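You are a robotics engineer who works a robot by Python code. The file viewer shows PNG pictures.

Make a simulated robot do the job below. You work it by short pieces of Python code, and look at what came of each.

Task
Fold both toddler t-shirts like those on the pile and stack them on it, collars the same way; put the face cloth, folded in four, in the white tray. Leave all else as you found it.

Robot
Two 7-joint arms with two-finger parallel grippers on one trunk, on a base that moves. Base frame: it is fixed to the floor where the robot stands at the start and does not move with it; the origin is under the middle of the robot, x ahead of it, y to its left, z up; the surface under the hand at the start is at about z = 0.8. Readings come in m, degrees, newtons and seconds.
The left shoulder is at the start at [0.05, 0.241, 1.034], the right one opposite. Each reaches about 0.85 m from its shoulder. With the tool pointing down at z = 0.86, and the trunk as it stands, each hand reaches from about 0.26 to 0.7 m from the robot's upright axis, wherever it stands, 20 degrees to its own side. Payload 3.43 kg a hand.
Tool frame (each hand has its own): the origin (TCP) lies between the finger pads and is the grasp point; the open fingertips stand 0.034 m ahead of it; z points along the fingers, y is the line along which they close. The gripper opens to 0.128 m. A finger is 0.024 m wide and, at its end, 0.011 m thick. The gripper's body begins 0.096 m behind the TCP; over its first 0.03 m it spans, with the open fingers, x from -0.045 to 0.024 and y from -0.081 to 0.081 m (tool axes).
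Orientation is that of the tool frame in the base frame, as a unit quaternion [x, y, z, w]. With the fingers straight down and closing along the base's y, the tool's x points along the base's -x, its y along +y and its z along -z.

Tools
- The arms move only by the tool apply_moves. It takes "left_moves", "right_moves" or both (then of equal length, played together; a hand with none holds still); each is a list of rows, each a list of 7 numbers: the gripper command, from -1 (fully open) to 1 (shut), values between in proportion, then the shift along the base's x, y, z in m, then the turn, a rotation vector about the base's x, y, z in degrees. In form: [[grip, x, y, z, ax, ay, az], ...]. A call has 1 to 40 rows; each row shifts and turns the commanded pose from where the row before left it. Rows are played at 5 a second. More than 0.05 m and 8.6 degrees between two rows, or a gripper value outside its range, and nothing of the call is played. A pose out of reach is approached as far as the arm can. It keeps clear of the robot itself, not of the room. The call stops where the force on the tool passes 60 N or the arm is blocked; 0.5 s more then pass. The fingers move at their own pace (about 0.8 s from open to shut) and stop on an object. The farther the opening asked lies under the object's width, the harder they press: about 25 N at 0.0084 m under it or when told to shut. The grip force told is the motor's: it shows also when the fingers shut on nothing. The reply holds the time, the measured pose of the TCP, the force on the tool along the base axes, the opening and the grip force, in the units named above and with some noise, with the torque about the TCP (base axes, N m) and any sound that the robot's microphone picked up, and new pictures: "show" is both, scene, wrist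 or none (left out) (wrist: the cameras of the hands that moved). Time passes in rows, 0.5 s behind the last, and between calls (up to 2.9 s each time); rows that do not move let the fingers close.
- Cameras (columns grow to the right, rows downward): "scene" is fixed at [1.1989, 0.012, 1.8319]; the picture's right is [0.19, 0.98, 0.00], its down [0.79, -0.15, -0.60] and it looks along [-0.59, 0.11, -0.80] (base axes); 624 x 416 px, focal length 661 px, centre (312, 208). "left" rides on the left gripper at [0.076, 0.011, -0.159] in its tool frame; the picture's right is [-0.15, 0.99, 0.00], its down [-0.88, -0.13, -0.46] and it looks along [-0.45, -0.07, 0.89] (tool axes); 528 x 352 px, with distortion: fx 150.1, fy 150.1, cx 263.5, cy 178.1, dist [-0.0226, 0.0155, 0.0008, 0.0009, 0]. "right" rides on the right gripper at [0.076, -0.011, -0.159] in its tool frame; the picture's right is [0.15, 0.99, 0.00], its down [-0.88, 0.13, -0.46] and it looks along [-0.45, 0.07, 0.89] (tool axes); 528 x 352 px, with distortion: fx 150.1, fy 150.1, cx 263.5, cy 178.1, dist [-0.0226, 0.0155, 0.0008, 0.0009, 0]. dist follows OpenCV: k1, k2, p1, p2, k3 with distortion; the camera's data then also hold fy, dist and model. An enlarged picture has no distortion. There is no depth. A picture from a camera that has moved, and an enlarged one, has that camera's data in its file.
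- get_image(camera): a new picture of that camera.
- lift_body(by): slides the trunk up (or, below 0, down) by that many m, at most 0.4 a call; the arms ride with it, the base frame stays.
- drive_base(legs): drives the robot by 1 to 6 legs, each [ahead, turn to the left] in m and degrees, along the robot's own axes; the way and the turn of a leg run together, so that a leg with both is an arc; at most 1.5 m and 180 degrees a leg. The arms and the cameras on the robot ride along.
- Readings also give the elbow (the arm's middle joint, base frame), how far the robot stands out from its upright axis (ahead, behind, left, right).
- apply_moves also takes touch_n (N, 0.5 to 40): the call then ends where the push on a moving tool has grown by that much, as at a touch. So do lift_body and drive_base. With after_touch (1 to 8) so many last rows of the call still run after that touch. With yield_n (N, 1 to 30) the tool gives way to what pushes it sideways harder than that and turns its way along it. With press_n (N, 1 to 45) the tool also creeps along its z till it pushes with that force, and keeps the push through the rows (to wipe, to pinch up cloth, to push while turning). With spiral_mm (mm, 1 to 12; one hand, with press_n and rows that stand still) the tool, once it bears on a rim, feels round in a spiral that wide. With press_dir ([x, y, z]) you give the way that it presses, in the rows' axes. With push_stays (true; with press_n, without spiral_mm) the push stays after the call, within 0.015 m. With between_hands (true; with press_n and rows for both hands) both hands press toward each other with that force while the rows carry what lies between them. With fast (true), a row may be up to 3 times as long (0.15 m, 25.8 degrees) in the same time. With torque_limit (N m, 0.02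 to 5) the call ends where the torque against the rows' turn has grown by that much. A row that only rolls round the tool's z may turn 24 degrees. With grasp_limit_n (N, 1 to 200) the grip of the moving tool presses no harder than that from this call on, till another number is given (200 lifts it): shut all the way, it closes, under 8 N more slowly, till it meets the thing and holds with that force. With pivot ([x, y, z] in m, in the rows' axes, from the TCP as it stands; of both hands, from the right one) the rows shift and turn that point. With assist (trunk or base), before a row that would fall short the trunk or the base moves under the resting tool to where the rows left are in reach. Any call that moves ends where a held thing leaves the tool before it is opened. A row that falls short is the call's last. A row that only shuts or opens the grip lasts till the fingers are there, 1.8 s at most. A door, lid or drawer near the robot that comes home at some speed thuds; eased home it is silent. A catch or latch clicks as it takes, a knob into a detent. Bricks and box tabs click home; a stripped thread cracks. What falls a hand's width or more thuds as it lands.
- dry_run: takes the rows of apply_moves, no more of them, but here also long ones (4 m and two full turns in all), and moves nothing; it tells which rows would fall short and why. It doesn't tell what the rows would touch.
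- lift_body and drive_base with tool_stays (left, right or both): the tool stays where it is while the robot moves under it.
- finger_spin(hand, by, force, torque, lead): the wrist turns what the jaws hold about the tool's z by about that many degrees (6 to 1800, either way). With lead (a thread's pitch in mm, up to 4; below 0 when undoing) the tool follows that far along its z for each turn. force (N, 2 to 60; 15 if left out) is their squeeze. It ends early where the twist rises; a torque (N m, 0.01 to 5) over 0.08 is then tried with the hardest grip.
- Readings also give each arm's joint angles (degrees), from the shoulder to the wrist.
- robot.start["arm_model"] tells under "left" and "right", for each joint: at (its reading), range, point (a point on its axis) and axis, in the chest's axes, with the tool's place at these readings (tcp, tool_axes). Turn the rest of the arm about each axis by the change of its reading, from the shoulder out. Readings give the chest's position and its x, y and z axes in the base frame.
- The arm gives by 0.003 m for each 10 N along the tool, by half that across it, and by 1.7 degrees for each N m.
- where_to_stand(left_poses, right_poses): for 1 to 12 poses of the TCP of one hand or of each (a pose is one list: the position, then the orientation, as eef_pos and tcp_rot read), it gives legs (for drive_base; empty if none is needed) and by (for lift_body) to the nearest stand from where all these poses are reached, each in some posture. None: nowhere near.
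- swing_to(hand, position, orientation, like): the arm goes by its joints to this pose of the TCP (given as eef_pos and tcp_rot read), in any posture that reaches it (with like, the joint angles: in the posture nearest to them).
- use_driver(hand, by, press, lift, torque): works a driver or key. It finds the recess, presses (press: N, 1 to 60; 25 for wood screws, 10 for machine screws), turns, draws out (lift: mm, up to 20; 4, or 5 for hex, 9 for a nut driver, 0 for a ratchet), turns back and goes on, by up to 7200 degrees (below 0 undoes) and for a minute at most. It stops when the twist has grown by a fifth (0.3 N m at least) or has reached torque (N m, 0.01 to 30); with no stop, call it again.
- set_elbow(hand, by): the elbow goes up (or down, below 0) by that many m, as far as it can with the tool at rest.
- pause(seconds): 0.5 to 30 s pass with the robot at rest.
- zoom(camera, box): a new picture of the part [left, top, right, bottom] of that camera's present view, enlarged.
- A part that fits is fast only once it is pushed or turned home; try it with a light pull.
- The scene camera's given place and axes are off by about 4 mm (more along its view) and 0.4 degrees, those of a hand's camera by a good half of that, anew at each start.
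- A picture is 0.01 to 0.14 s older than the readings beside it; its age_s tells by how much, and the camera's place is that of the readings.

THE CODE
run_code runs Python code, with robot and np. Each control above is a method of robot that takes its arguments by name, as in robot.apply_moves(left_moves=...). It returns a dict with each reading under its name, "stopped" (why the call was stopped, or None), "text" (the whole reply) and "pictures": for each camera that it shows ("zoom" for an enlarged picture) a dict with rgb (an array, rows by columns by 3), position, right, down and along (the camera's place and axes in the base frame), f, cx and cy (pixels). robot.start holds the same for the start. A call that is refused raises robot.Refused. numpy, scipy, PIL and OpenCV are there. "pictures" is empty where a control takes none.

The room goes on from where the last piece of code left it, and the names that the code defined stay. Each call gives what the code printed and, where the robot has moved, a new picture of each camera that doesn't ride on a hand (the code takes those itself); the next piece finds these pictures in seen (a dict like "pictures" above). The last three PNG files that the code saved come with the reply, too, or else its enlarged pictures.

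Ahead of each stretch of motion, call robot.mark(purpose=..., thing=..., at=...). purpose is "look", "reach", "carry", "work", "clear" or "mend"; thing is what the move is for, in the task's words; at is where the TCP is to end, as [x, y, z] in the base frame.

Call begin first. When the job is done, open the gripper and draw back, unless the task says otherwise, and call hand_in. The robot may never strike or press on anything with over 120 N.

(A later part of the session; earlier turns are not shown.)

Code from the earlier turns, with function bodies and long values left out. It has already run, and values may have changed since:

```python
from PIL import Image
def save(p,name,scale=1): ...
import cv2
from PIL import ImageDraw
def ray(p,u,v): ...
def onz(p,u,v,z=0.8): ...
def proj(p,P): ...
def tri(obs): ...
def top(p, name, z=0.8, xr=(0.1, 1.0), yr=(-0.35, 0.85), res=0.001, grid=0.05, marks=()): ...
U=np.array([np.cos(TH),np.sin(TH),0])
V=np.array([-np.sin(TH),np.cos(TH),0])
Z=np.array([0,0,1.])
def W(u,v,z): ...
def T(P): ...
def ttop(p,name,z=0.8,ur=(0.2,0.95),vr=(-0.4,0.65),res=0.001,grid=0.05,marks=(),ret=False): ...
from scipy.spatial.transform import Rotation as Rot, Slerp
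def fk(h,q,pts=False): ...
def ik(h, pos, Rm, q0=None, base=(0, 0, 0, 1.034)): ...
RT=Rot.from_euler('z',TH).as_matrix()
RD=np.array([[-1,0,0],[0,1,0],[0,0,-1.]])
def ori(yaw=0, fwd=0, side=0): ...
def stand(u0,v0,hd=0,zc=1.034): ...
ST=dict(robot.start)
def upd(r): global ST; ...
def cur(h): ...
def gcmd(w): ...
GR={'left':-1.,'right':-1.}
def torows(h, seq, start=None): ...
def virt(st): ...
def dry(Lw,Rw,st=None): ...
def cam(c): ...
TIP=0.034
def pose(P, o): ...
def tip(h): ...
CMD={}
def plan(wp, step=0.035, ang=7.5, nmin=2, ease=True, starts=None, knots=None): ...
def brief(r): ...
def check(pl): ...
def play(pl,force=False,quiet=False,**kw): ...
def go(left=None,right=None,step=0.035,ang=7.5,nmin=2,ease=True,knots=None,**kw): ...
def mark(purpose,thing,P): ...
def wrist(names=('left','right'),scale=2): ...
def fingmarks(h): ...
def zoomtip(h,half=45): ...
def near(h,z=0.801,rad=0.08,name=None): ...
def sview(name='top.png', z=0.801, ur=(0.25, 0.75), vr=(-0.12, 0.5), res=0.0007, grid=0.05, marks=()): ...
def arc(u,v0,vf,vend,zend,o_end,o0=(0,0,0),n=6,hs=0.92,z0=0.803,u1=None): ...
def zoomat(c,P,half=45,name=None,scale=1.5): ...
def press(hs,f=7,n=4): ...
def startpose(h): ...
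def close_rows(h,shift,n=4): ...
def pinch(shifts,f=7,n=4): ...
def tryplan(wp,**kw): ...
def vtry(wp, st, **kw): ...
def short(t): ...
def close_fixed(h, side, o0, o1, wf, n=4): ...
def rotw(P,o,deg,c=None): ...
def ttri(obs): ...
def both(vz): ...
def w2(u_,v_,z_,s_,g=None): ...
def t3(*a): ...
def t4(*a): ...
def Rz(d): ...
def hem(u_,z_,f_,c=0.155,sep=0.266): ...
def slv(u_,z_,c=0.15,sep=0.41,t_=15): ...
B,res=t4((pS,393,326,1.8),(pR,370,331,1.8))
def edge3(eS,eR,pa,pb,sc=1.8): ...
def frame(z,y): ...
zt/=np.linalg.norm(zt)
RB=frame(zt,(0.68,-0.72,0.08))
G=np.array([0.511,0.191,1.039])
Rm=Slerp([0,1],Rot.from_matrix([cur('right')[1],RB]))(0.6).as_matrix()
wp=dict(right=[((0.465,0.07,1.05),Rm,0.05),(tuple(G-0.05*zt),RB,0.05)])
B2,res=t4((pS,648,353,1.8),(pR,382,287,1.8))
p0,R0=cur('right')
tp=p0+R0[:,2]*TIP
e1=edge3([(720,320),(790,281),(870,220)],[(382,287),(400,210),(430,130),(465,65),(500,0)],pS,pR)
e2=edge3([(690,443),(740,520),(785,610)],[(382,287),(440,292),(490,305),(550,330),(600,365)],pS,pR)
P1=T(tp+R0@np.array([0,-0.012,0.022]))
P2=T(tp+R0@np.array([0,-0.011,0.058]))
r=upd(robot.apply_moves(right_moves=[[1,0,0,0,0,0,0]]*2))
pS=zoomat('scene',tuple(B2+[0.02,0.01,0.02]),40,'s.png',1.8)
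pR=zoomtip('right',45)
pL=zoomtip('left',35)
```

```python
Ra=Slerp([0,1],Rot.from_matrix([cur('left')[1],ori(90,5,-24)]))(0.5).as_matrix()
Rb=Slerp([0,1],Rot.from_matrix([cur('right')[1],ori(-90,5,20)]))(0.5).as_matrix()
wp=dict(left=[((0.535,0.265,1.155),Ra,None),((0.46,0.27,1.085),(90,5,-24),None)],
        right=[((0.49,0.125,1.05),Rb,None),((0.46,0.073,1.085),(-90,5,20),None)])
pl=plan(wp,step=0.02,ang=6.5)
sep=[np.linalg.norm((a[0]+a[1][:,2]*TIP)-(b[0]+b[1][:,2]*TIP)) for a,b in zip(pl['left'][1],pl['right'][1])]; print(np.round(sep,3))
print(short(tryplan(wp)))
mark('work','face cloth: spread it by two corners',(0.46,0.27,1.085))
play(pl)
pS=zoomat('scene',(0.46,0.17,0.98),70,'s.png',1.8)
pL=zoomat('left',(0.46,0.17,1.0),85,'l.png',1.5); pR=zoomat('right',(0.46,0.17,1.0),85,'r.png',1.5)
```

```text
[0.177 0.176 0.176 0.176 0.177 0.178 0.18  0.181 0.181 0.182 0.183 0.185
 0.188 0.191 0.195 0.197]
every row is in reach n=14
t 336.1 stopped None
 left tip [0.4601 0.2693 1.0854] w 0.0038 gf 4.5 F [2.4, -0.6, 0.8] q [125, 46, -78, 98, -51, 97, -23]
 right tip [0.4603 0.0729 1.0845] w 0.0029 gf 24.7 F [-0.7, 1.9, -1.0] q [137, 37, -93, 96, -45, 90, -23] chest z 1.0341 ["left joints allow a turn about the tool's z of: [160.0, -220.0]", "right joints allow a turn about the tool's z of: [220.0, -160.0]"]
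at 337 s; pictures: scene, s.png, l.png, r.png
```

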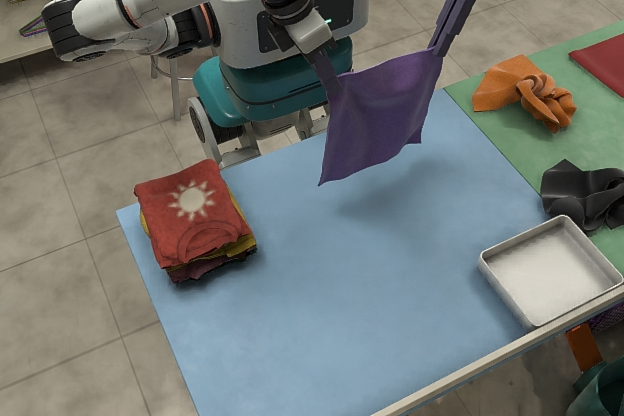

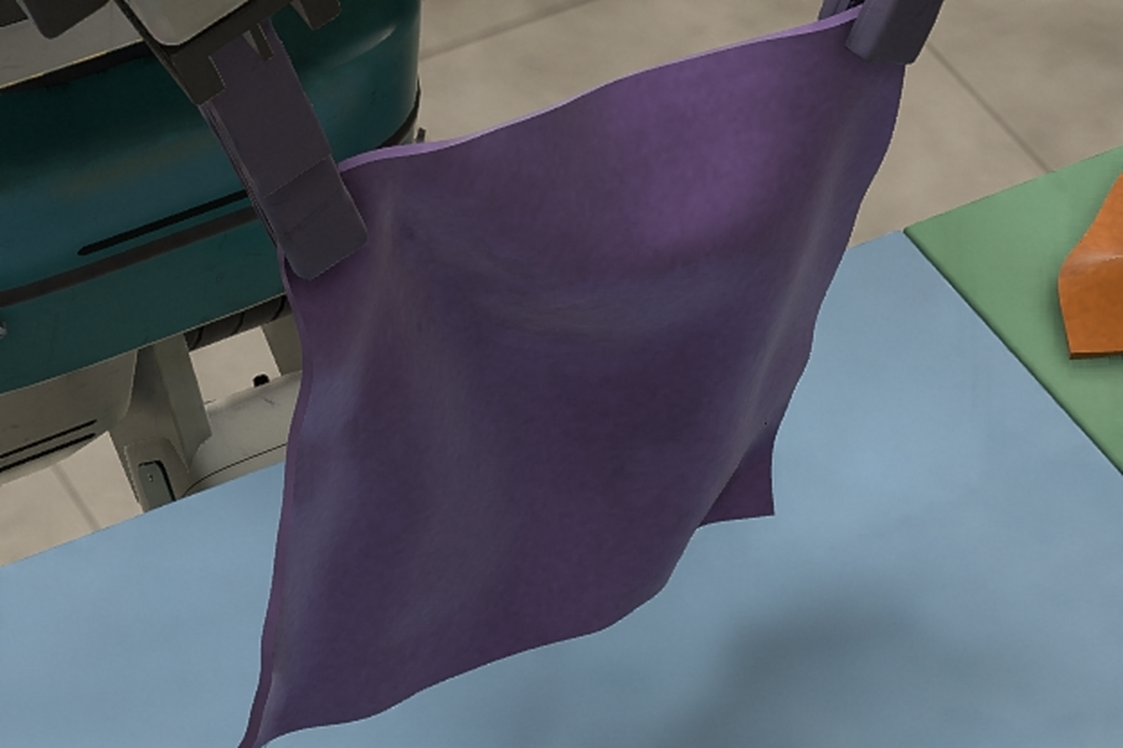

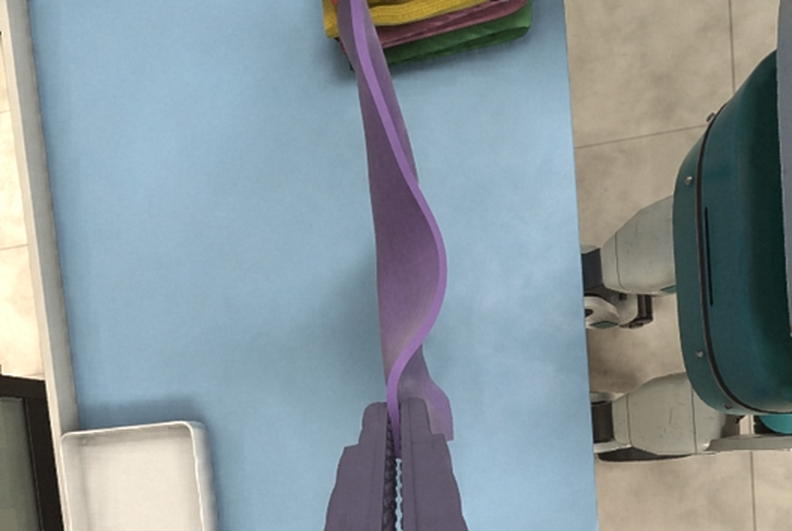

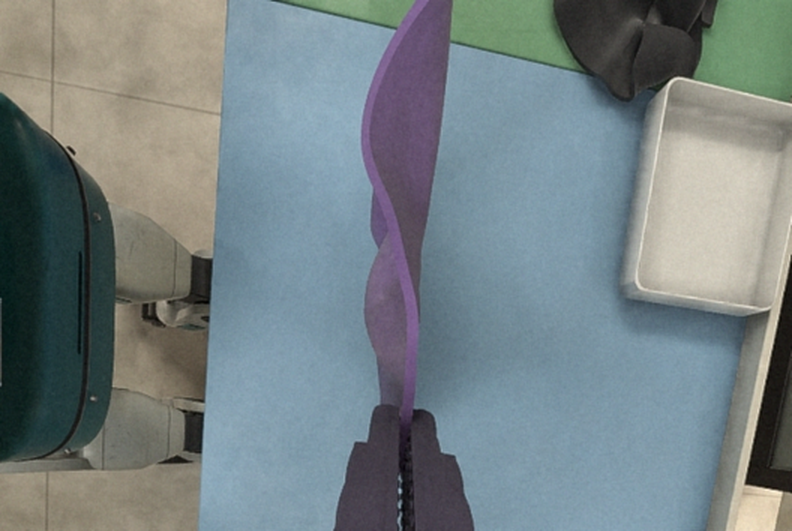

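```python
print('D',t4((pS,774,514,1.8),(pL,452,440,1.5)))
pS=zoomat('scene',(0.46,0.17,0.96),80,'s.png',1.8)
def onu(p,x,y,u):
    o=np.array(p['position']); d=ray(p,x,y)
    d=d[1] if isinstance(d,tuple) else d
    s=(u-o@U)/(d@U); return T(o+s*d)
# rectify on the plane u=0.46
zs=np.arange(1.13,0.82,-0.0005); vs=np.arange(0.34,0.0,-0.0005); A_,B_=np.meshgrid(zs,vs,indexing='ij')
P=0.46*U+B_[...,None]*V+A_[...,None]*Z; uv=proj(pS,P).astype(np.float32)
I=Image.fromarray(cv2.remap(pS['rgb'],uv[...,0],uv[...,1],cv2.INTER_CUBIC)); d=ImageDraw.Draw(I,'RGBA')
for z in np.arange(0.82,1.13,0.02): r_=(1.13-z)/0.0005; d.line([(0,r_),(I.width,r_)],fill=(255,255,255,60)); d.text((2,r_),'%.2f'%z,fill=(255,255,0,255))
for v in np.arange(0,0.34,0.02): c=(0.34-v)/0.0005; d.line([(c,0),(c,I.height)],fill=(255,255,255,60)); d.text((c+2,2),'%.2f'%v,fill=(255,255,0,255))
I.save('top.png')
```

```text
D (array([0.4398, 0.2828, 0.8372]), [(-5.8, -0.9), (-1.6, 2.2)])
at 337 s; pictures: s.png, top.png
```

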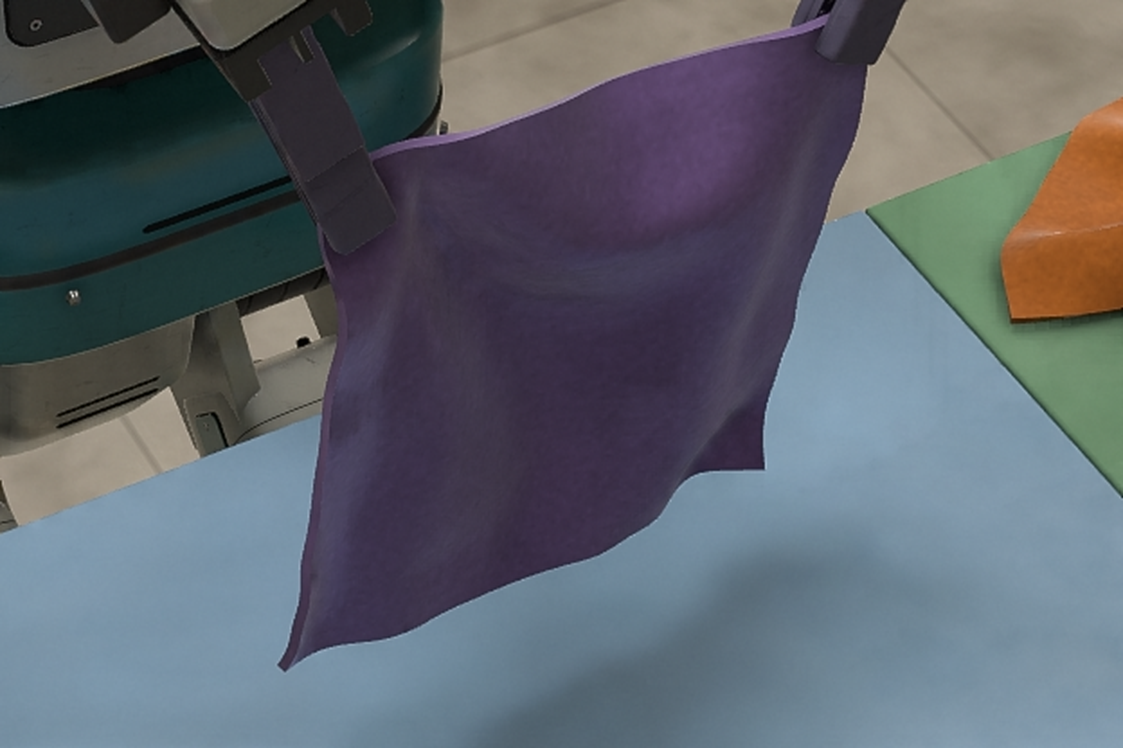

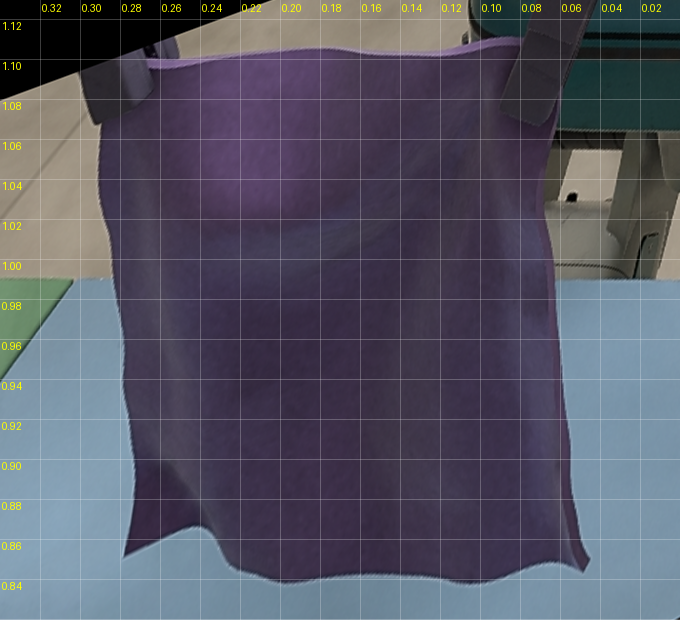

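```python
pts=[(0.482,1.045,7),(0.53,1.018,9),(0.585,0.972,10),(0.61,0.93,10)]
wp=dict(left=[((u,0.2725,z+0.002),(90,f,-24),None) for u,z,f in pts],right=[((u,0.070,z-0.003),(-90,f,20),None) for u,z,f in pts])
print(short(tryplan(wp)))
mark('work','face cloth: first fold',(0.48,0.2725,0.815))
go(**wp,step=0.026)
ttop(zoomat('left',(0.52,0.17,0.803),100),'l.png',0.804,(0.38,0.68),(0.0,0.35),0.0005,0.02)
ttop(zoomat('right',(0.52,0.17,0.803),100),'r.png',0.804,(0.38,0.68),(0.0,0.35),0.0005,0.02)
pS=zoomat('scene',(0.54,0.17,0.85),65,'s.png',1.6)
```

```text
every row is in reach n=8
t 339.7 stopped None
 left tip [0.61   0.2727 0.9319] w 0.0038 gf 3.8 F [2.8, -0.8, 0.3] q [106, 43, -88, 90, -70, 79, -40]
 right tip [0.6109 0.0697 0.9268] w 0.0029 gf 24.7 F [-1.5, 1.7, 1.4] q [117, 34, -103, 88, -64, 71, -35] chest z 1.035 ["left joints allow a turn about the tool's z of: [130.0, -230.0]", "right joints allow a turn about the tool's z of: [230.0, -140.0]"]
at 340 s; pictures: scene, l.png, r.png, s.png
```

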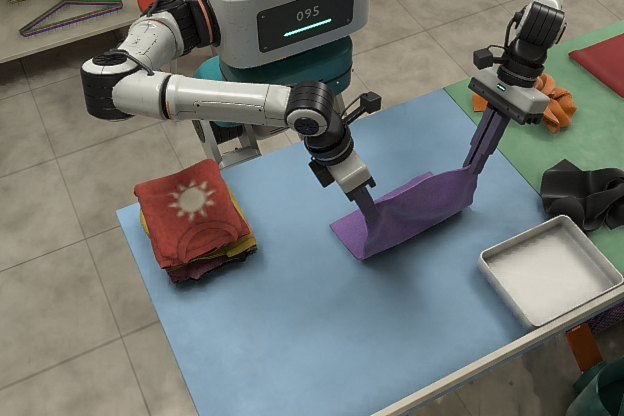

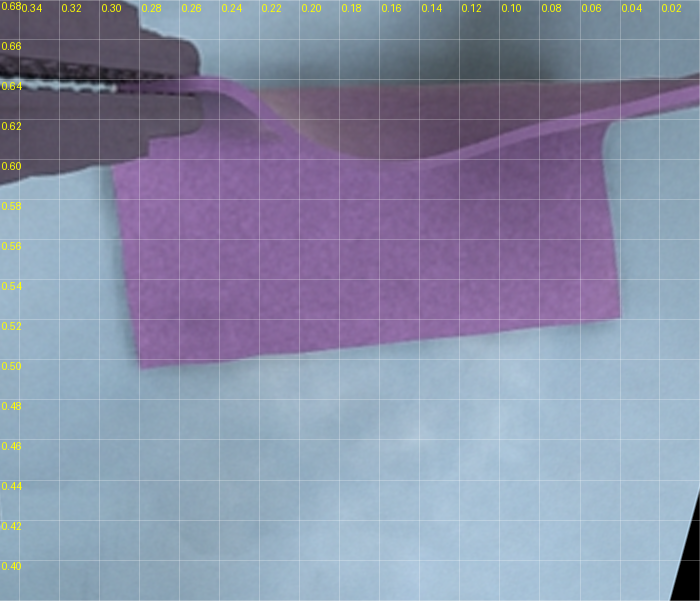

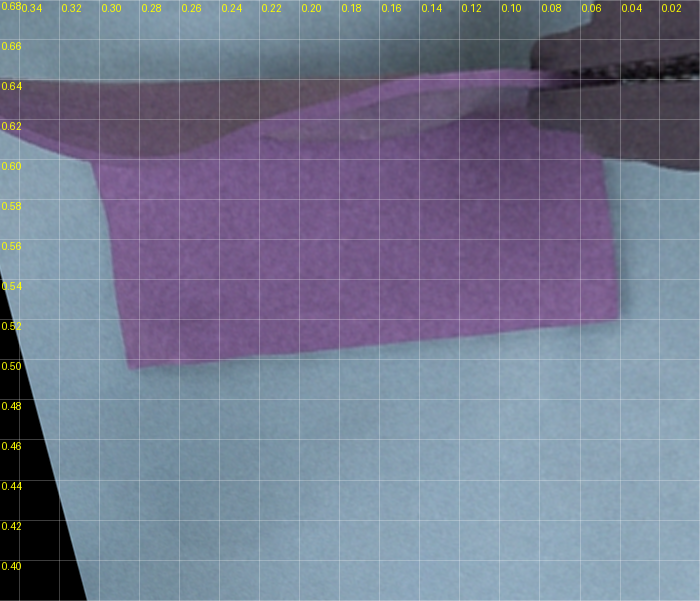

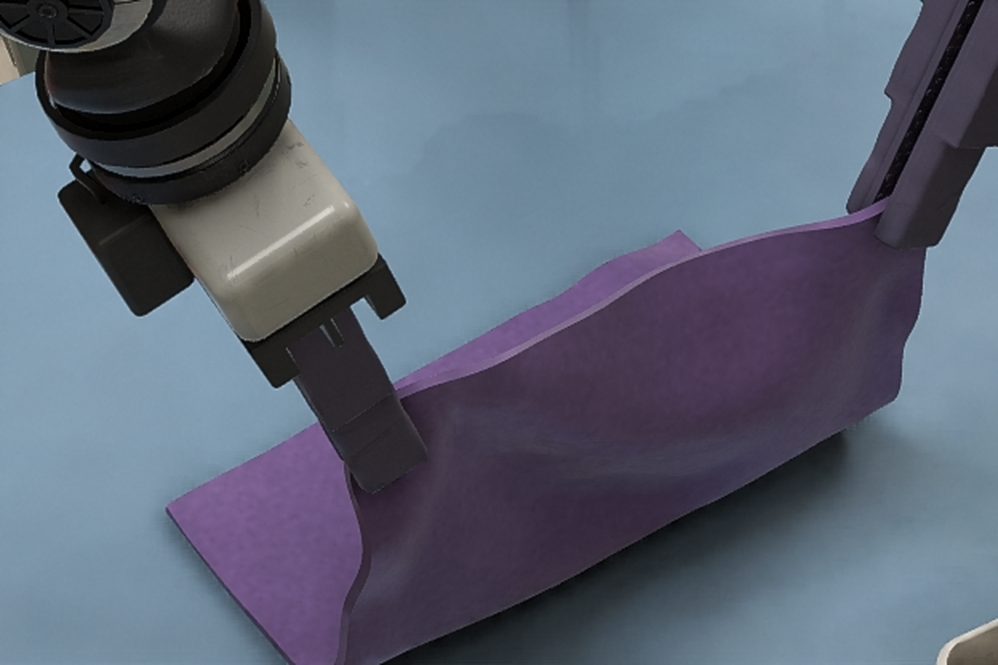

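```python
def ori2(yaw,fwd,side,rot=0):
    R=Rot.from_euler('z',rot,degrees=True).as_matrix()@Rot.from_euler('y',-fwd,degrees=True).as_matrix()@Rot.from_euler('x',side,degrees=True).as_matrix()@Rot.from_euler('z',yaw,degrees=True).as_matrix()@RD
    return RT@R
wp=dict(left=[((0.572,0.271,0.905),ori2(90,22,-24,2),None),((0.535,0.268,0.862),ori2(90,33,-24,4.5),None),((0.518,0.267,0.823),ori2(90,40,-24,5.6),None)],
        right=[((0.588,0.066,0.90),ori2(-90,22,20,2),None),((0.56,0.0625,0.86),ori2(-90,33,20,4.5),None),((0.545,0.061,0.823),ori2(-90,40,20,5.6),None)])
print(short(tryplan(wp)))
go(**wp,step=0.02); print(ST['right_elbow'])
ttop(zoomat('left',(0.55,0.2,0.803),100),'l.png',0.806,(0.44,0.70),(0.0,0.35),0.0005,0.02)
ttop(zoomat('right',(0.55,0.12,0.803),100),'r.png',0.806,(0.44,0.70),(0.0,0.35),0.0005,0.02)
pS=zoomat('scene',(0.56,0.17,0.81),60,'s.png',1.8)
```

```text
every row is in reach n=6
t 342.2 stopped None
 left tip [0.5179 0.267  0.8229] w 0.0038 gf 3.5 F [1.3, -1.0, 1.3] q [93, 63, -99, 144, -134, 60, 0]
 right tip [0.5461 0.061  0.8226] w 0.0029 gf 24.9 F [1.0, 1.4, -1.0] q [111, 52, -117, 135, -130, 48, -1] chest z 1.0335 ["left joints allow a turn about the tool's z of: [200.0, -240.0]", "right joints allow a turn about the tool's z of: [190.0, -200.0]"]
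[0.402, -0.225, 1.1]
at 342 s; pictures: scene, l.png, r.png, s.png
```

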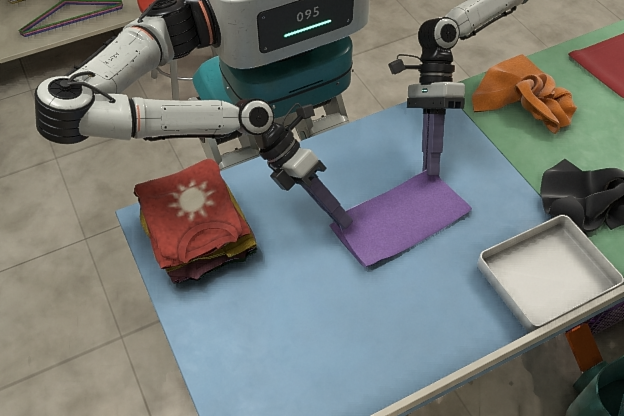

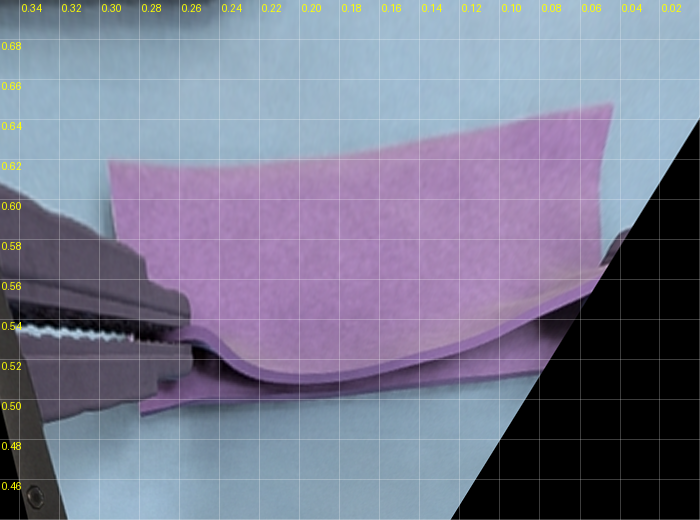

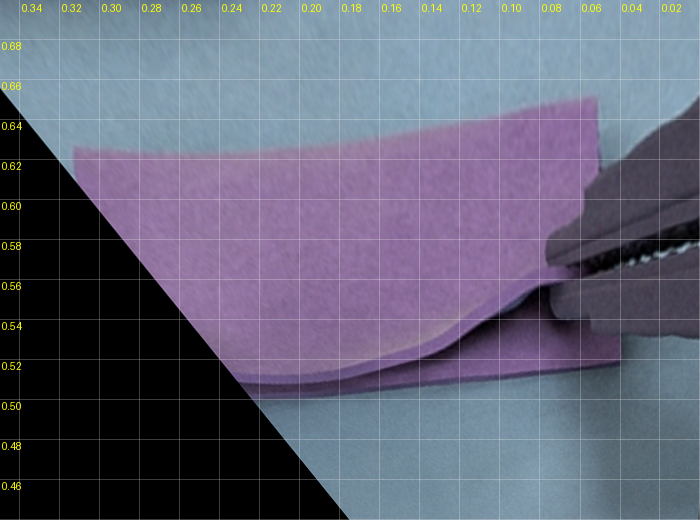

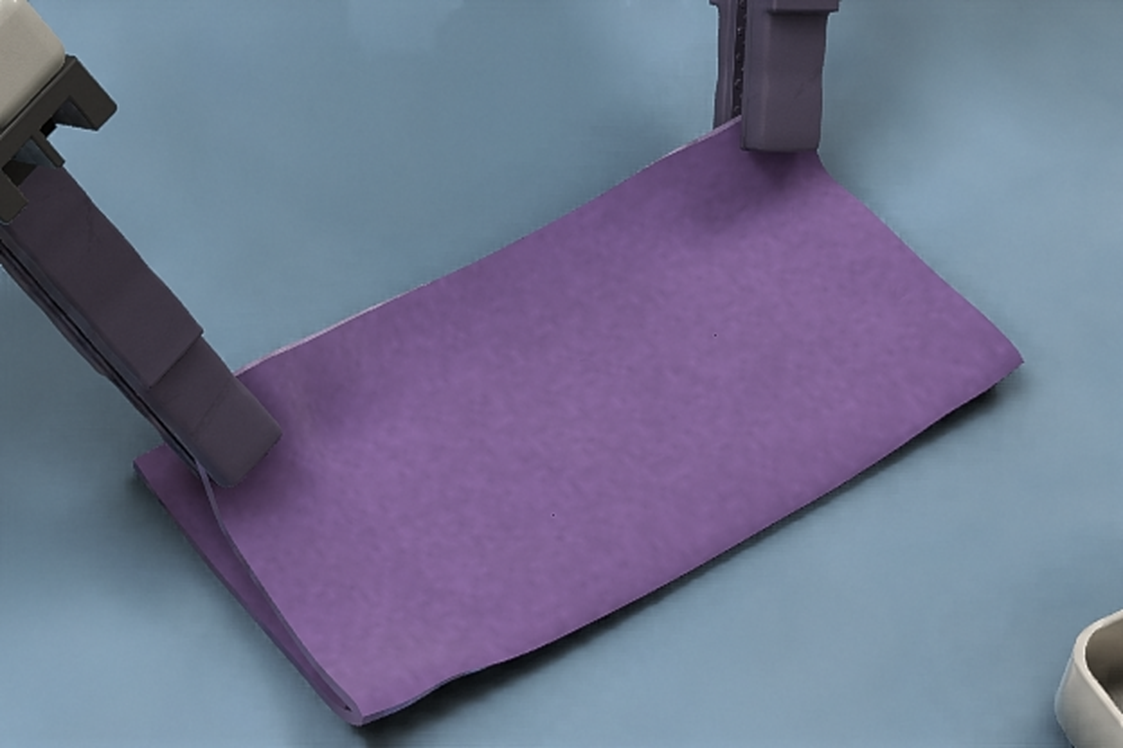

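```python
oL=ori2(90,42,-24,5.6); oR=ori2(-90,42,20,5.6)
go(left=[((0.515,0.267,0.820),oL,None)],right=[((0.541,0.058,0.820),oR,None)],quiet=True)
mark('clear','face cloth',(0.47,0.265,0.86))
go(left=[((0.514,0.267,0.824),oL,0.016)],right=[((0.540,0.058,0.824),oR,0.016)],nmin=3,quiet=True)
go(left=[((0.49,0.266,0.83),oL,None),((0.472,0.268,0.855),ori2(90,34,-22,5.6),None)],right=[((0.51,0.055,0.83),oR,None),((0.492,0.052,0.855),ori2(-90,34,18,5.6),None)],step=0.018)
ttop(zoomat('left',(0.55,0.2,0.803),100),'l.png',0.806,(0.44,0.70),(0.0,0.35),0.0005,0.02)
sview('top.png',0.806,(0.44,0.70),(0.0,0.35),0.0005,0.02)
pS=zoomat('scene',(0.56,0.17,0.81),60,'s.png',1.8)
```

```text
Traceback (most recent call last):
  File "code151", line 4, in <module>
    go(left=[((0.514,0.267,0.824),oL,0.016)],right=[((0.540,0.058,0.824),oR,0.016)],nmin=3,quiet=True)
    ~~^^^^^^^^^^^^^^^^^^^^^^^^^^^^^^^^^^^^^^^^^^^^^^^^^^^^^^^^^^^^^^^^^^^^^^^^^^^^^^^^^^^^^^^^^^^^^^^^
  File "code12", line 70, in go
    return play(plan(wp,step,ang,nmin,ease,knots=knots),**kw)
  File "code12", line 61, in play
    if 'every row is in reach' not in t_: raise RuntimeError(t_)
                                          ^^^^^^^^^^^^^^^^^^^^^^
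RuntimeError: left hand would fall short: row 2 (row 2: joint 4 at its end (1 is at the shoulder); short by 0.005 m and 1.0 degrees; the last pose is in reach with the trunk moved by 0.05 m; with assist the robot looks for a place from which the rows are in reach)
at 343 s; pictures: scene
```

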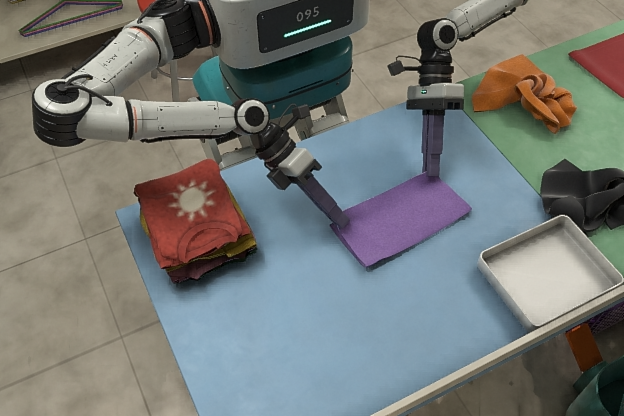

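```python
brief(ST)
CMD.clear()
w1=dict(left=[((0.514,0.267,0.823),ori2(90,37,-24,5.6),0.016)],right=[((0.540,0.058,0.823),ori2(-90,39,20,5.6),0.016)])
w2=dict(left=[((0.492,0.267,0.828),ori2(90,29,-23,5.6),None),((0.474,0.268,0.855),ori2(90,20,-20,5.6),None)],right=[((0.512,0.055,0.828),ori2(-90,32,19,5.6),None),((0.494,0.052,0.855),ori2(-90,22,16,5.6),None)])
print(short(tryplan({h:w1[h]+w2[h] for h in w1})))
go(**w1,nmin=3,quiet=True); go(**w2,step=0.018)
ttop(zoomat('left',(0.55,0.2,0.803),100),'l.png',0.806,(0.44,0.70),(0.0,0.35),0.0005,0.02)
sview('top.png',0.806,(0.44,0.70),(0.0,0.35),0.0005,0.02)
pS=zoomat('scene',(0.56,0.17,0.81),60,'s.png',1.8)
```

```text
t 343.1 stopped None
 left tip [0.5197 0.2662 0.8211] w 0.0038 gf 3.9 F [1.5, -1.3, -0.1] q [92, 62, -99, 144, -136, 60, 1]
 right tip [0.5421 0.0574 0.8203] w 0.0029 gf 24.5 F [0.4, 3.3, -0.3] q [110, 53, -117, 137, -134, 49, 1] chest z 1.0335 ["left joints allow a turn about the tool's z of: [200.0, -240.0]", "right joints allow a turn about the tool's z of: [250.0, -200.0]"]
every row is in reach n=4
t 345.4 stopped None
 left tip [0.4729 0.2681 0.8554] w 0.0163 gf 0.1 F [1.6, -2.4, 0.0] q [106, 59, -93, 137, -94, 69, -7]
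 right tip [0.4934 0.0522 0.8543] w 0.0160 gf 0.2 F [-1.1, 1.4, -1.7] q [124, 48, -113, 131, -89, 56, -15] chest z 1.0332 ["left joints allow a turn about the tool's z of: [160.0, -180.0]", "right joints allow a turn about the tool's z of: [180.0, -150.0]"]
at 345 s; pictures: scene, l.png, top.png, s.png
```

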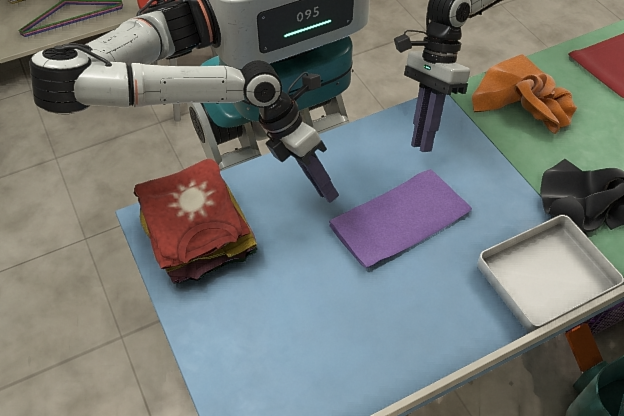

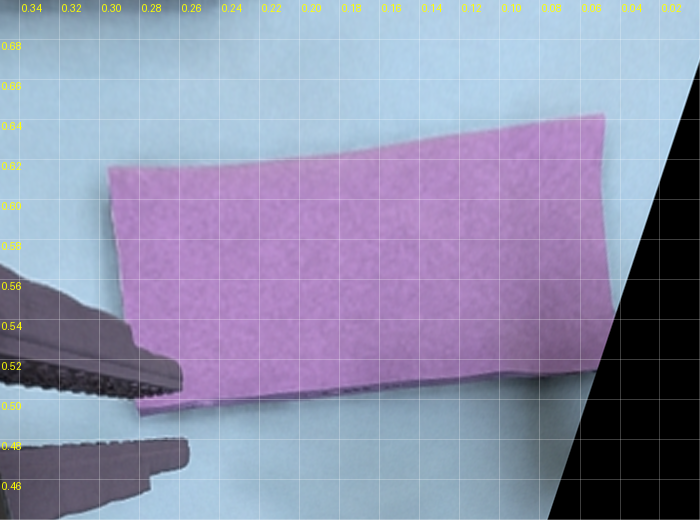

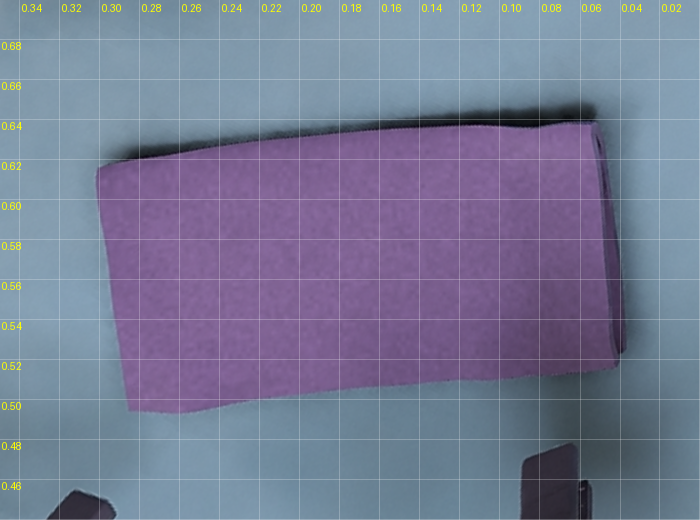

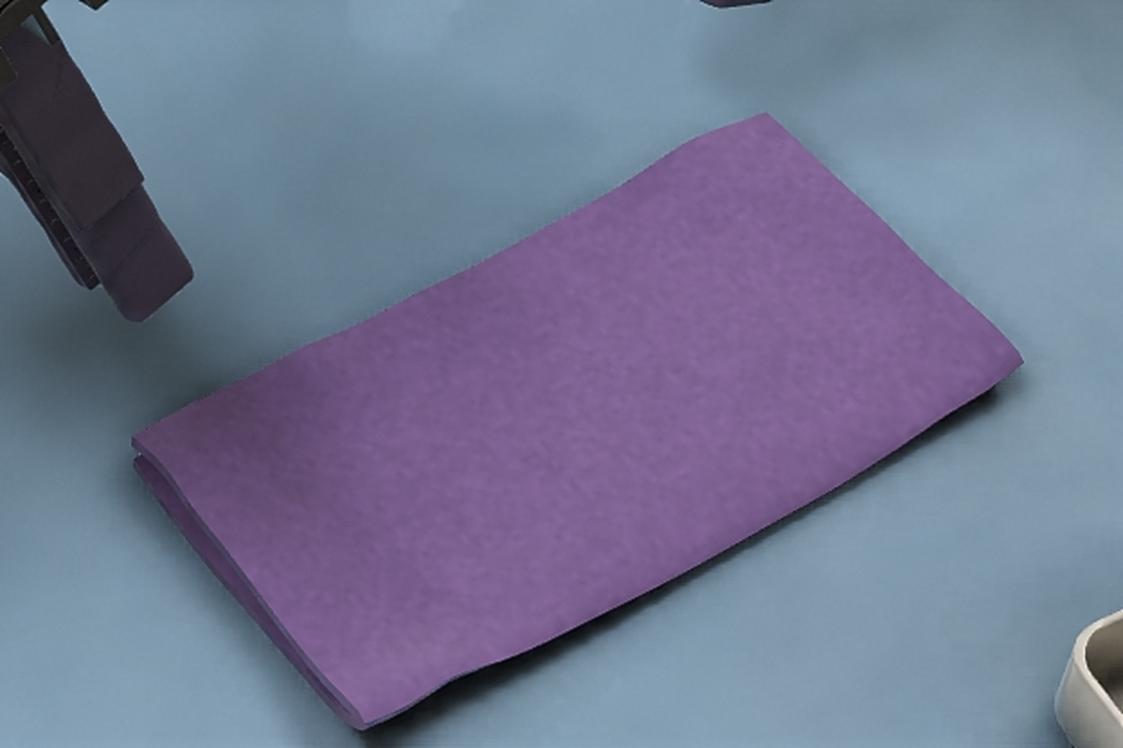

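```python
oG=ori2(0,3,8,5.5)
wp=dict(left=[((0.515,0.19,0.868),ori2(55,12,-10,5.5),0.028),((0.568,0.075,0.858),ori2(6,4,6,5.5),0.036),((0.577,0.059,0.83),oG,0.036)],
        right=[((0.45,-0.01,0.95),(-85,18,18),0.03),((0.405,-0.11,1.02),(-80,14,18),0.05),((0.40,-0.13,1.03),(-80,14,18),0.06)])
print(short(tryplan(wp)))
mark('reach','face cloth, right end of the strip',(0.577,0.059,0.805))
go(**wp,step=0.03)
near('left',0.805,0.07)
```

```text
every row is in reach n=15
t 348.8 stopped None
 left tip [0.5764 0.0595 0.83  ] w 0.0342 gf 0.0 F [0.0, -0.6, 0.9] q [102, -17, -97, 45, -80, 97, -113]
 right tip [ 0.3996 -0.1302  1.0291] w 0.0598 gf 0.0 F [-0.3, 1.1, -0.4] q [145, 79, -96, 120, -53, 101, -45] chest z 1.0342 ["left joints allow a turn about the tool's z of: [60.0, -110.0]", "right joints allow a turn about the tool's z of: [220.0, -130.0]"]
at 349 s; pictures: scene, left_near.png
```

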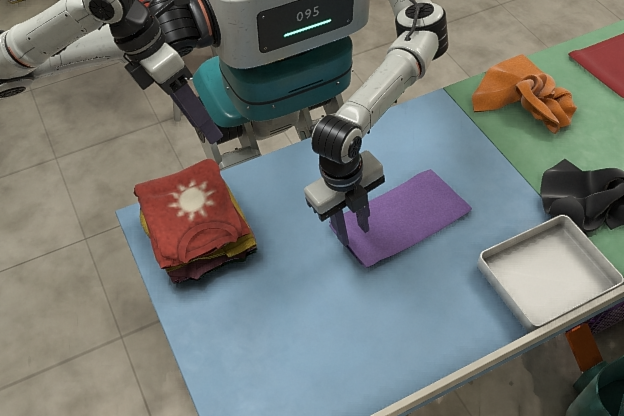

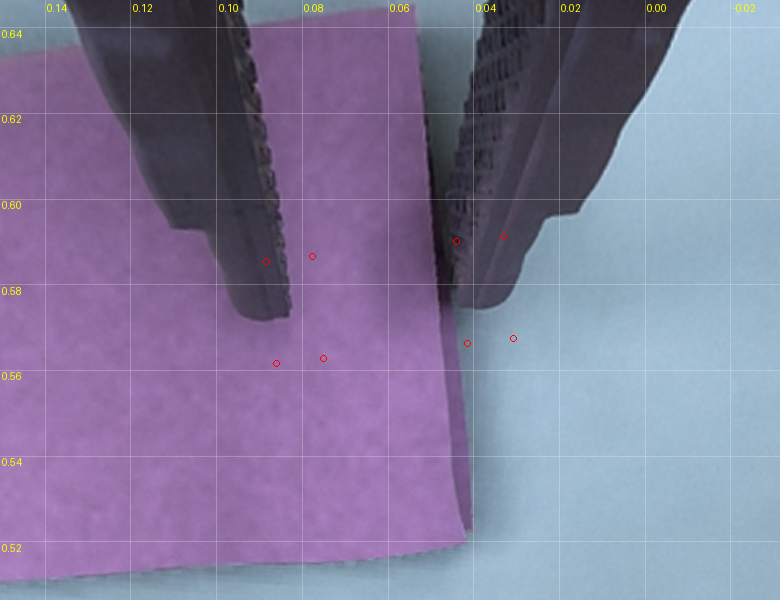

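```python
go(left=[((0.578,0.056,0.808),oG,None)],quiet=True,step=0.015)
press(['left'],6,4)
rl=close_fixed('left',1,(5.5,3,8),(5.5,3,14),0.0075,n=4)
r=upd(robot.apply_moves(left_moves=rl,press_n=6)); GR['left']=1.; CMD.pop('left',None); brief(r)
pL=zoomtip('left',45); save(pL,'l.png',1.5)
pS=zoomat('scene',(0.58,0.09,0.81),40,'s.png',1.6)
```

```text
t 350.9 stopped None
 left tip [0.5774 0.0564 0.8049] w 0.0371 gf 0.1 F [1.0, -2.0, 3.9] q [99, -18, -98, 46, -82, 94, -112]
 right tip [ 0.3997 -0.1298  1.029 ] w 0.0598 gf 0.0 F [0.0, 1.4, -0.3] q [145, 79, -96, 120, -53, 101, -45] chest z 1.0342 ["left joints allow a turn about the tool's z of: [60.0, -80.0]"]
t 352.3 stopped None
 left tip [0.5764 0.0671 0.8051] w 0.0195 gf 1.4 F [0.3, -3.1, 2.7] q [96, -18, -93, 46, -90, 99, -112]
 right tip [ 0.3996 -0.1298  1.029 ] w 0.0598 gf 0.1 F [-0.3, 1.9, -0.4] q [145, 79, -96, 120, -53, 101, -45] chest z 1.0349 ["left hand out of reach, approached as far as the arm can: row 3 (row 3: the arm would meet the robot's body; short by 0.0 m and 0.0 degrees)", "left joints allow a turn about the tool's z of: [60.0, -280.0]"]
at 352 s; pictures: scene, l.png, s.png
```

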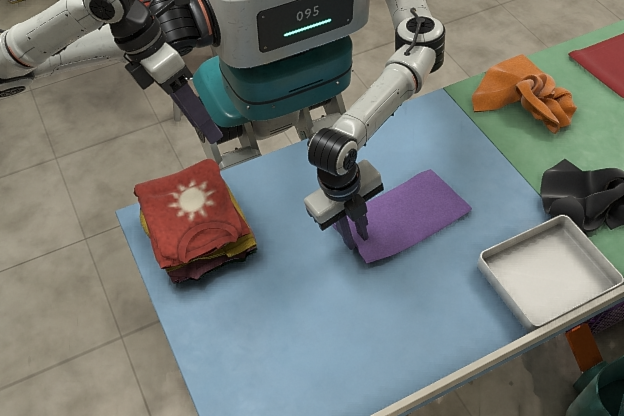

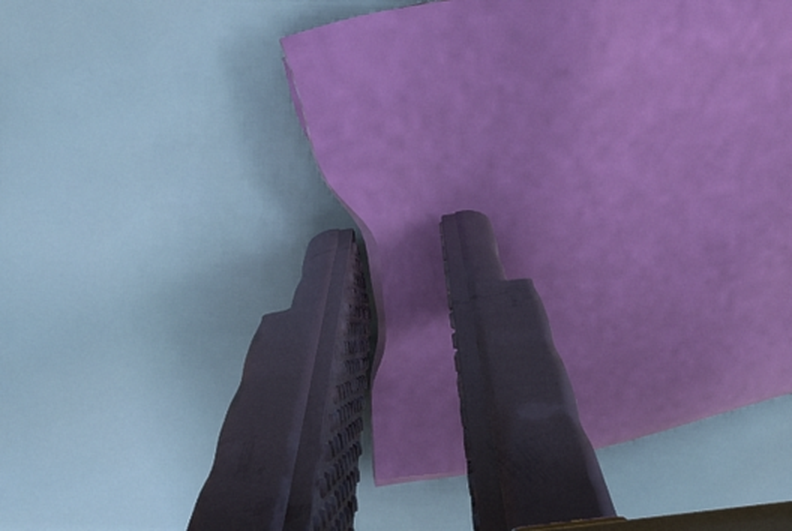

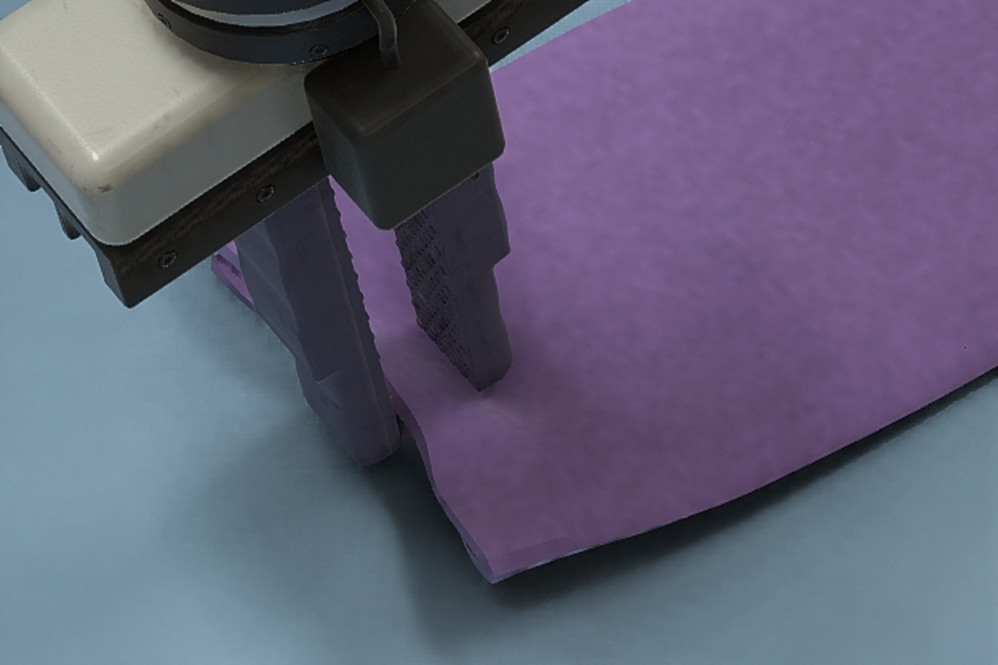

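```python
GR['left']=gcmd(0.0195)
rows=[[gcmd(0.0135),*map(float,W(-0.0003,0.003,0)),0,0,0],[1,*map(float,W(-0.0003,0.003,0)),0,0,0],[1,0,0,0,0,0,0],[1,0,0,0,0,0,0]]
print(robot.dry_run(left_moves=rows)['text'])
r=upd(robot.apply_moves(left_moves=rows,press_n=6)); GR['left']=1.; CMD.pop('left',None); brief(r)
pL=zoomtip('left',45); save(pL,'l.png',1.5)
pS=zoomat('scene',(0.58,0.09,0.81),40,'s.png',1.6)
```

```text
every row is in reach
t 353.3 stopped None
 left tip [0.576  0.0732 0.8066] w 0.0061 gf 13.2 F [0.3, -1.8, 7.2] q [96, -17, -93, 47, -90, 100, -111]
 right tip [ 0.3995 -0.1298  1.0291] w 0.0598 gf 0.0 F [-0.4, 1.6, -0.6] q [145, 79, -96, 120, -53, 101, -45] chest z 1.035 ["left joints allow a turn about the tool's z of: [60.0, -280.0]"]
at 353 s; pictures: scene, l.png, s.png
```

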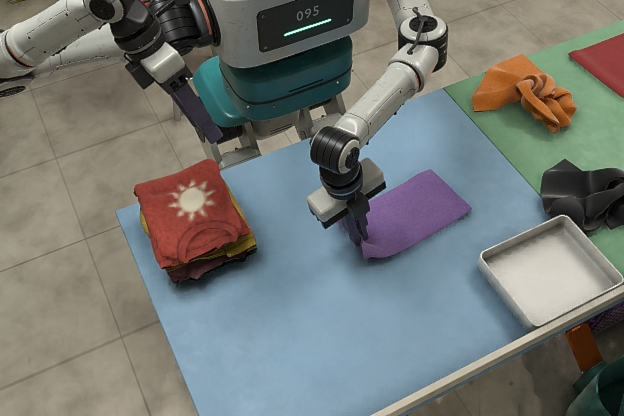

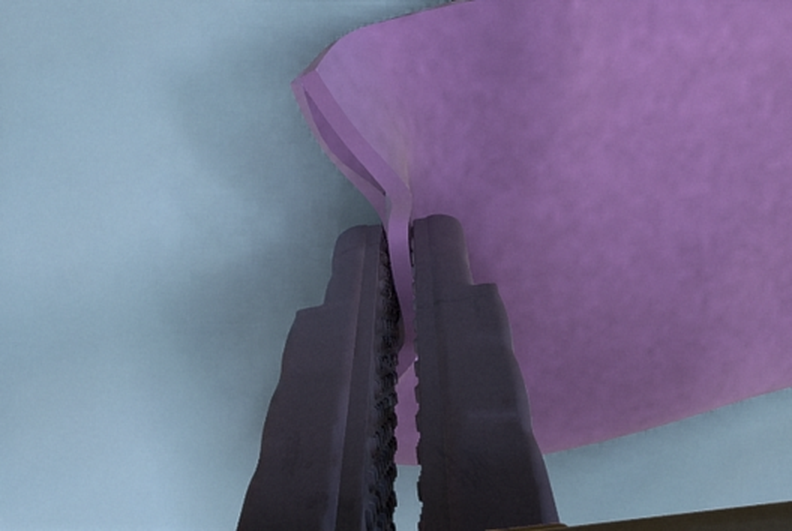

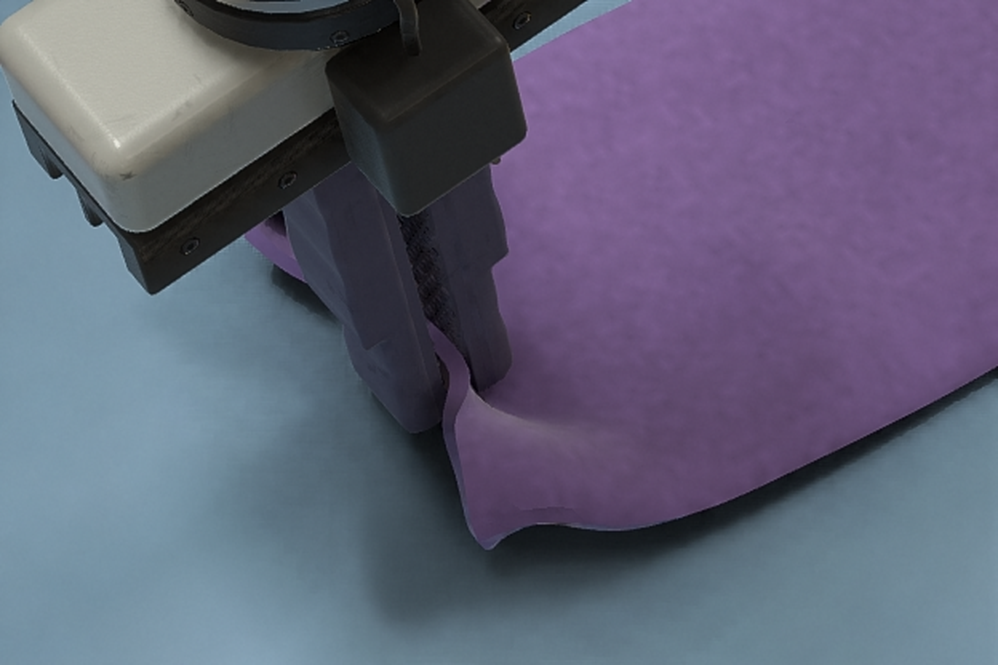

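```python
pts=[(0.575,0.088,0.85,4),(0.570,0.135,0.888,-8),(0.565,0.19,0.892,-20),(0.561,0.235,0.865,-31)]
wp=dict(left=[((u,v,z),ori2(0,3,s,5.5),None) for u,v,z,s in pts])
print(short(tryplan(dict(left=wp['left']+[((0.5585,0.263,0.826),ori2(0,3,-40,5.5),None),((0.555,0.30,0.84),ori2(0,3,-36,5.5),None)]))))
mark('work','face cloth: second fold',(0.5585,0.263,0.826))
go(**wp,step=0.022)
ttop(zoomat('left',(0.56,0.22,0.81),90),'l.png',0.807,(0.44,0.70),(0.10,0.36),0.0004,0.02)
sview('top.png',0.807,(0.44,0.70),(0.10,0.36),0.0004,0.02)
pS=zoomat('scene',(0.56,0.22,0.82),40,'s.png',1.6)
```

```text
every row is in reach n=11
t 356.1 stopped None
 left tip [0.5608 0.2348 0.8643] w 0.0038 gf 24.7 F [2.8, -2.1, 1.0] q [83, 46, -70, 101, -78, 77, -121]
 right tip [ 0.3998 -0.1298  1.0291] w 0.0598 gf 0.1 F [0.7, 1.7, -0.1] q [145, 79, -96, 120, -53, 101, -45] chest z 1.035 ["left joints allow a turn about the tool's z of: [50.0, -300.0]"]
at 356 s; pictures: scene, l.png, top.png, s.png
```

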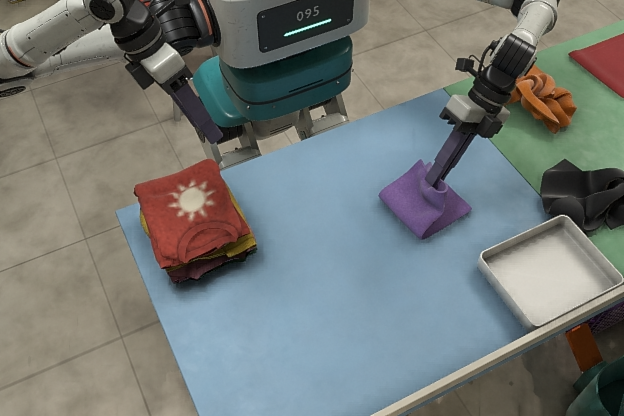

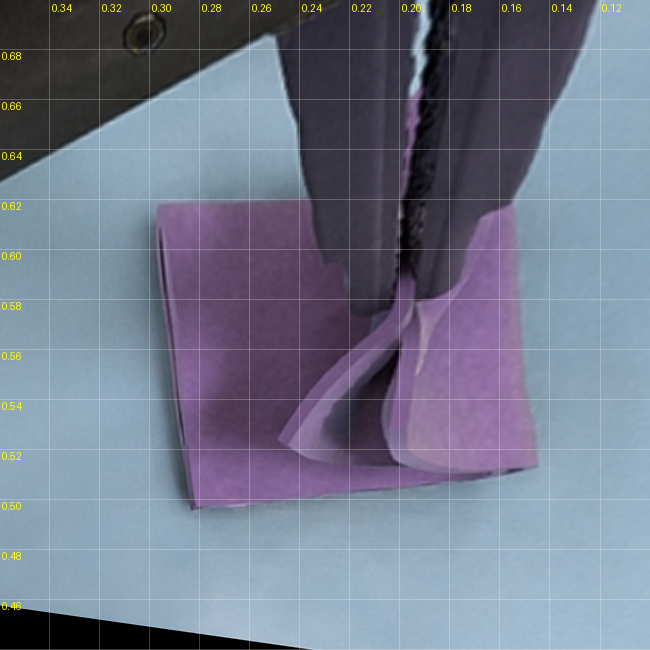

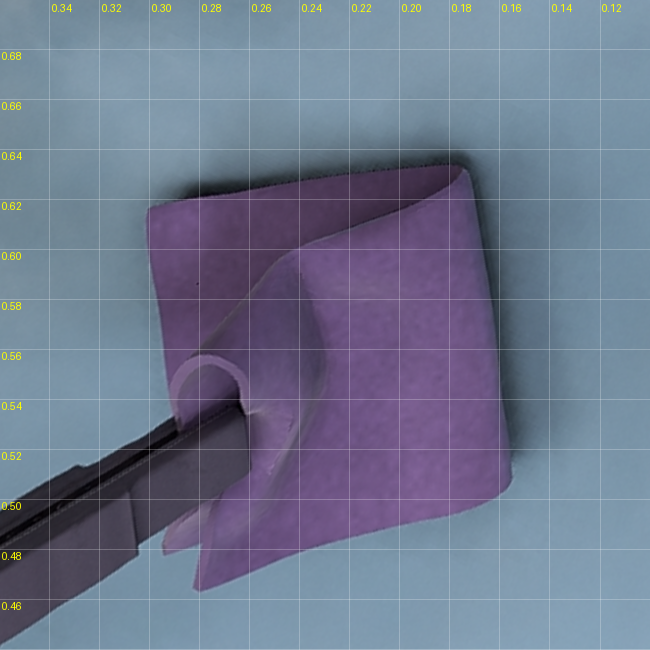

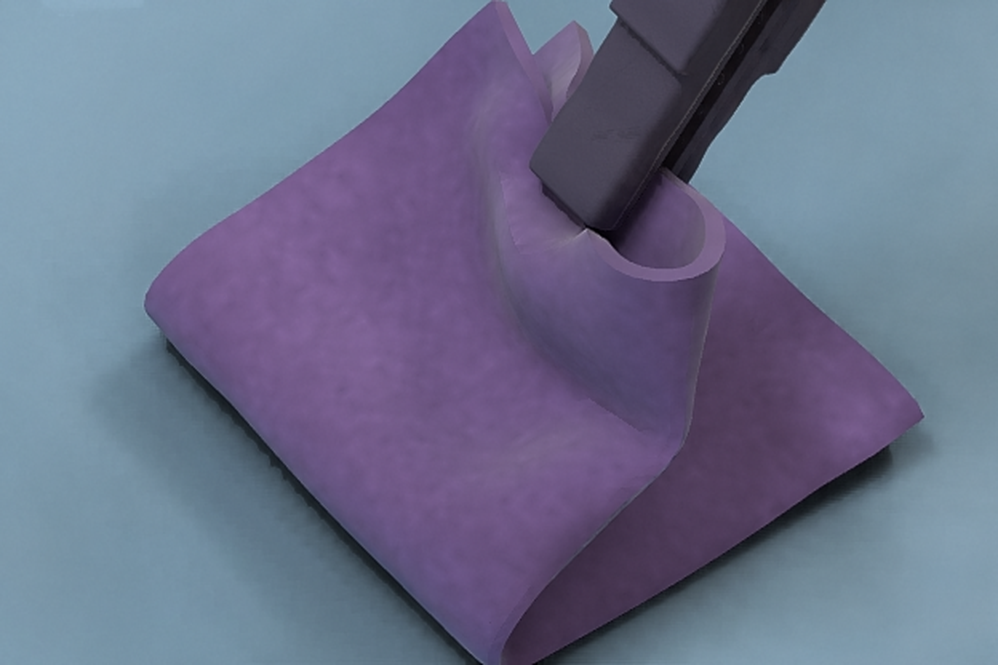

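```python
go(left=[((0.5595,0.254,0.843),ori2(0,3,-38,5.5),None),((0.5585,0.265,0.826),ori2(0,3,-43,5.5),None)],step=0.018)
ttop(zoomat('left',(0.56,0.22,0.81),90),'l.png',0.81,(0.44,0.70),(0.10,0.36),0.0004,0.02)
pS=zoomat('scene',(0.56,0.23,0.82),40,'s.png',1.6)
```

```text
t 357.4 stopped None
 left tip [0.5588 0.2642 0.8259] w 0.0038 gf 24.5 F [2.7, -2.5, 0.1] q [70, 56, -66, 103, -72, 65, -136]
 right tip [ 0.3998 -0.1299  1.029 ] w 0.0598 gf 0.1 F [1.1, 1.4, 0.1] q [145, 79, -96, 120, -53, 101, -45] chest z 1.035 ["left joints allow a turn about the tool's z of: [30.0, -320.0]"]
at 357 s; pictures: scene, l.png, s.png
```

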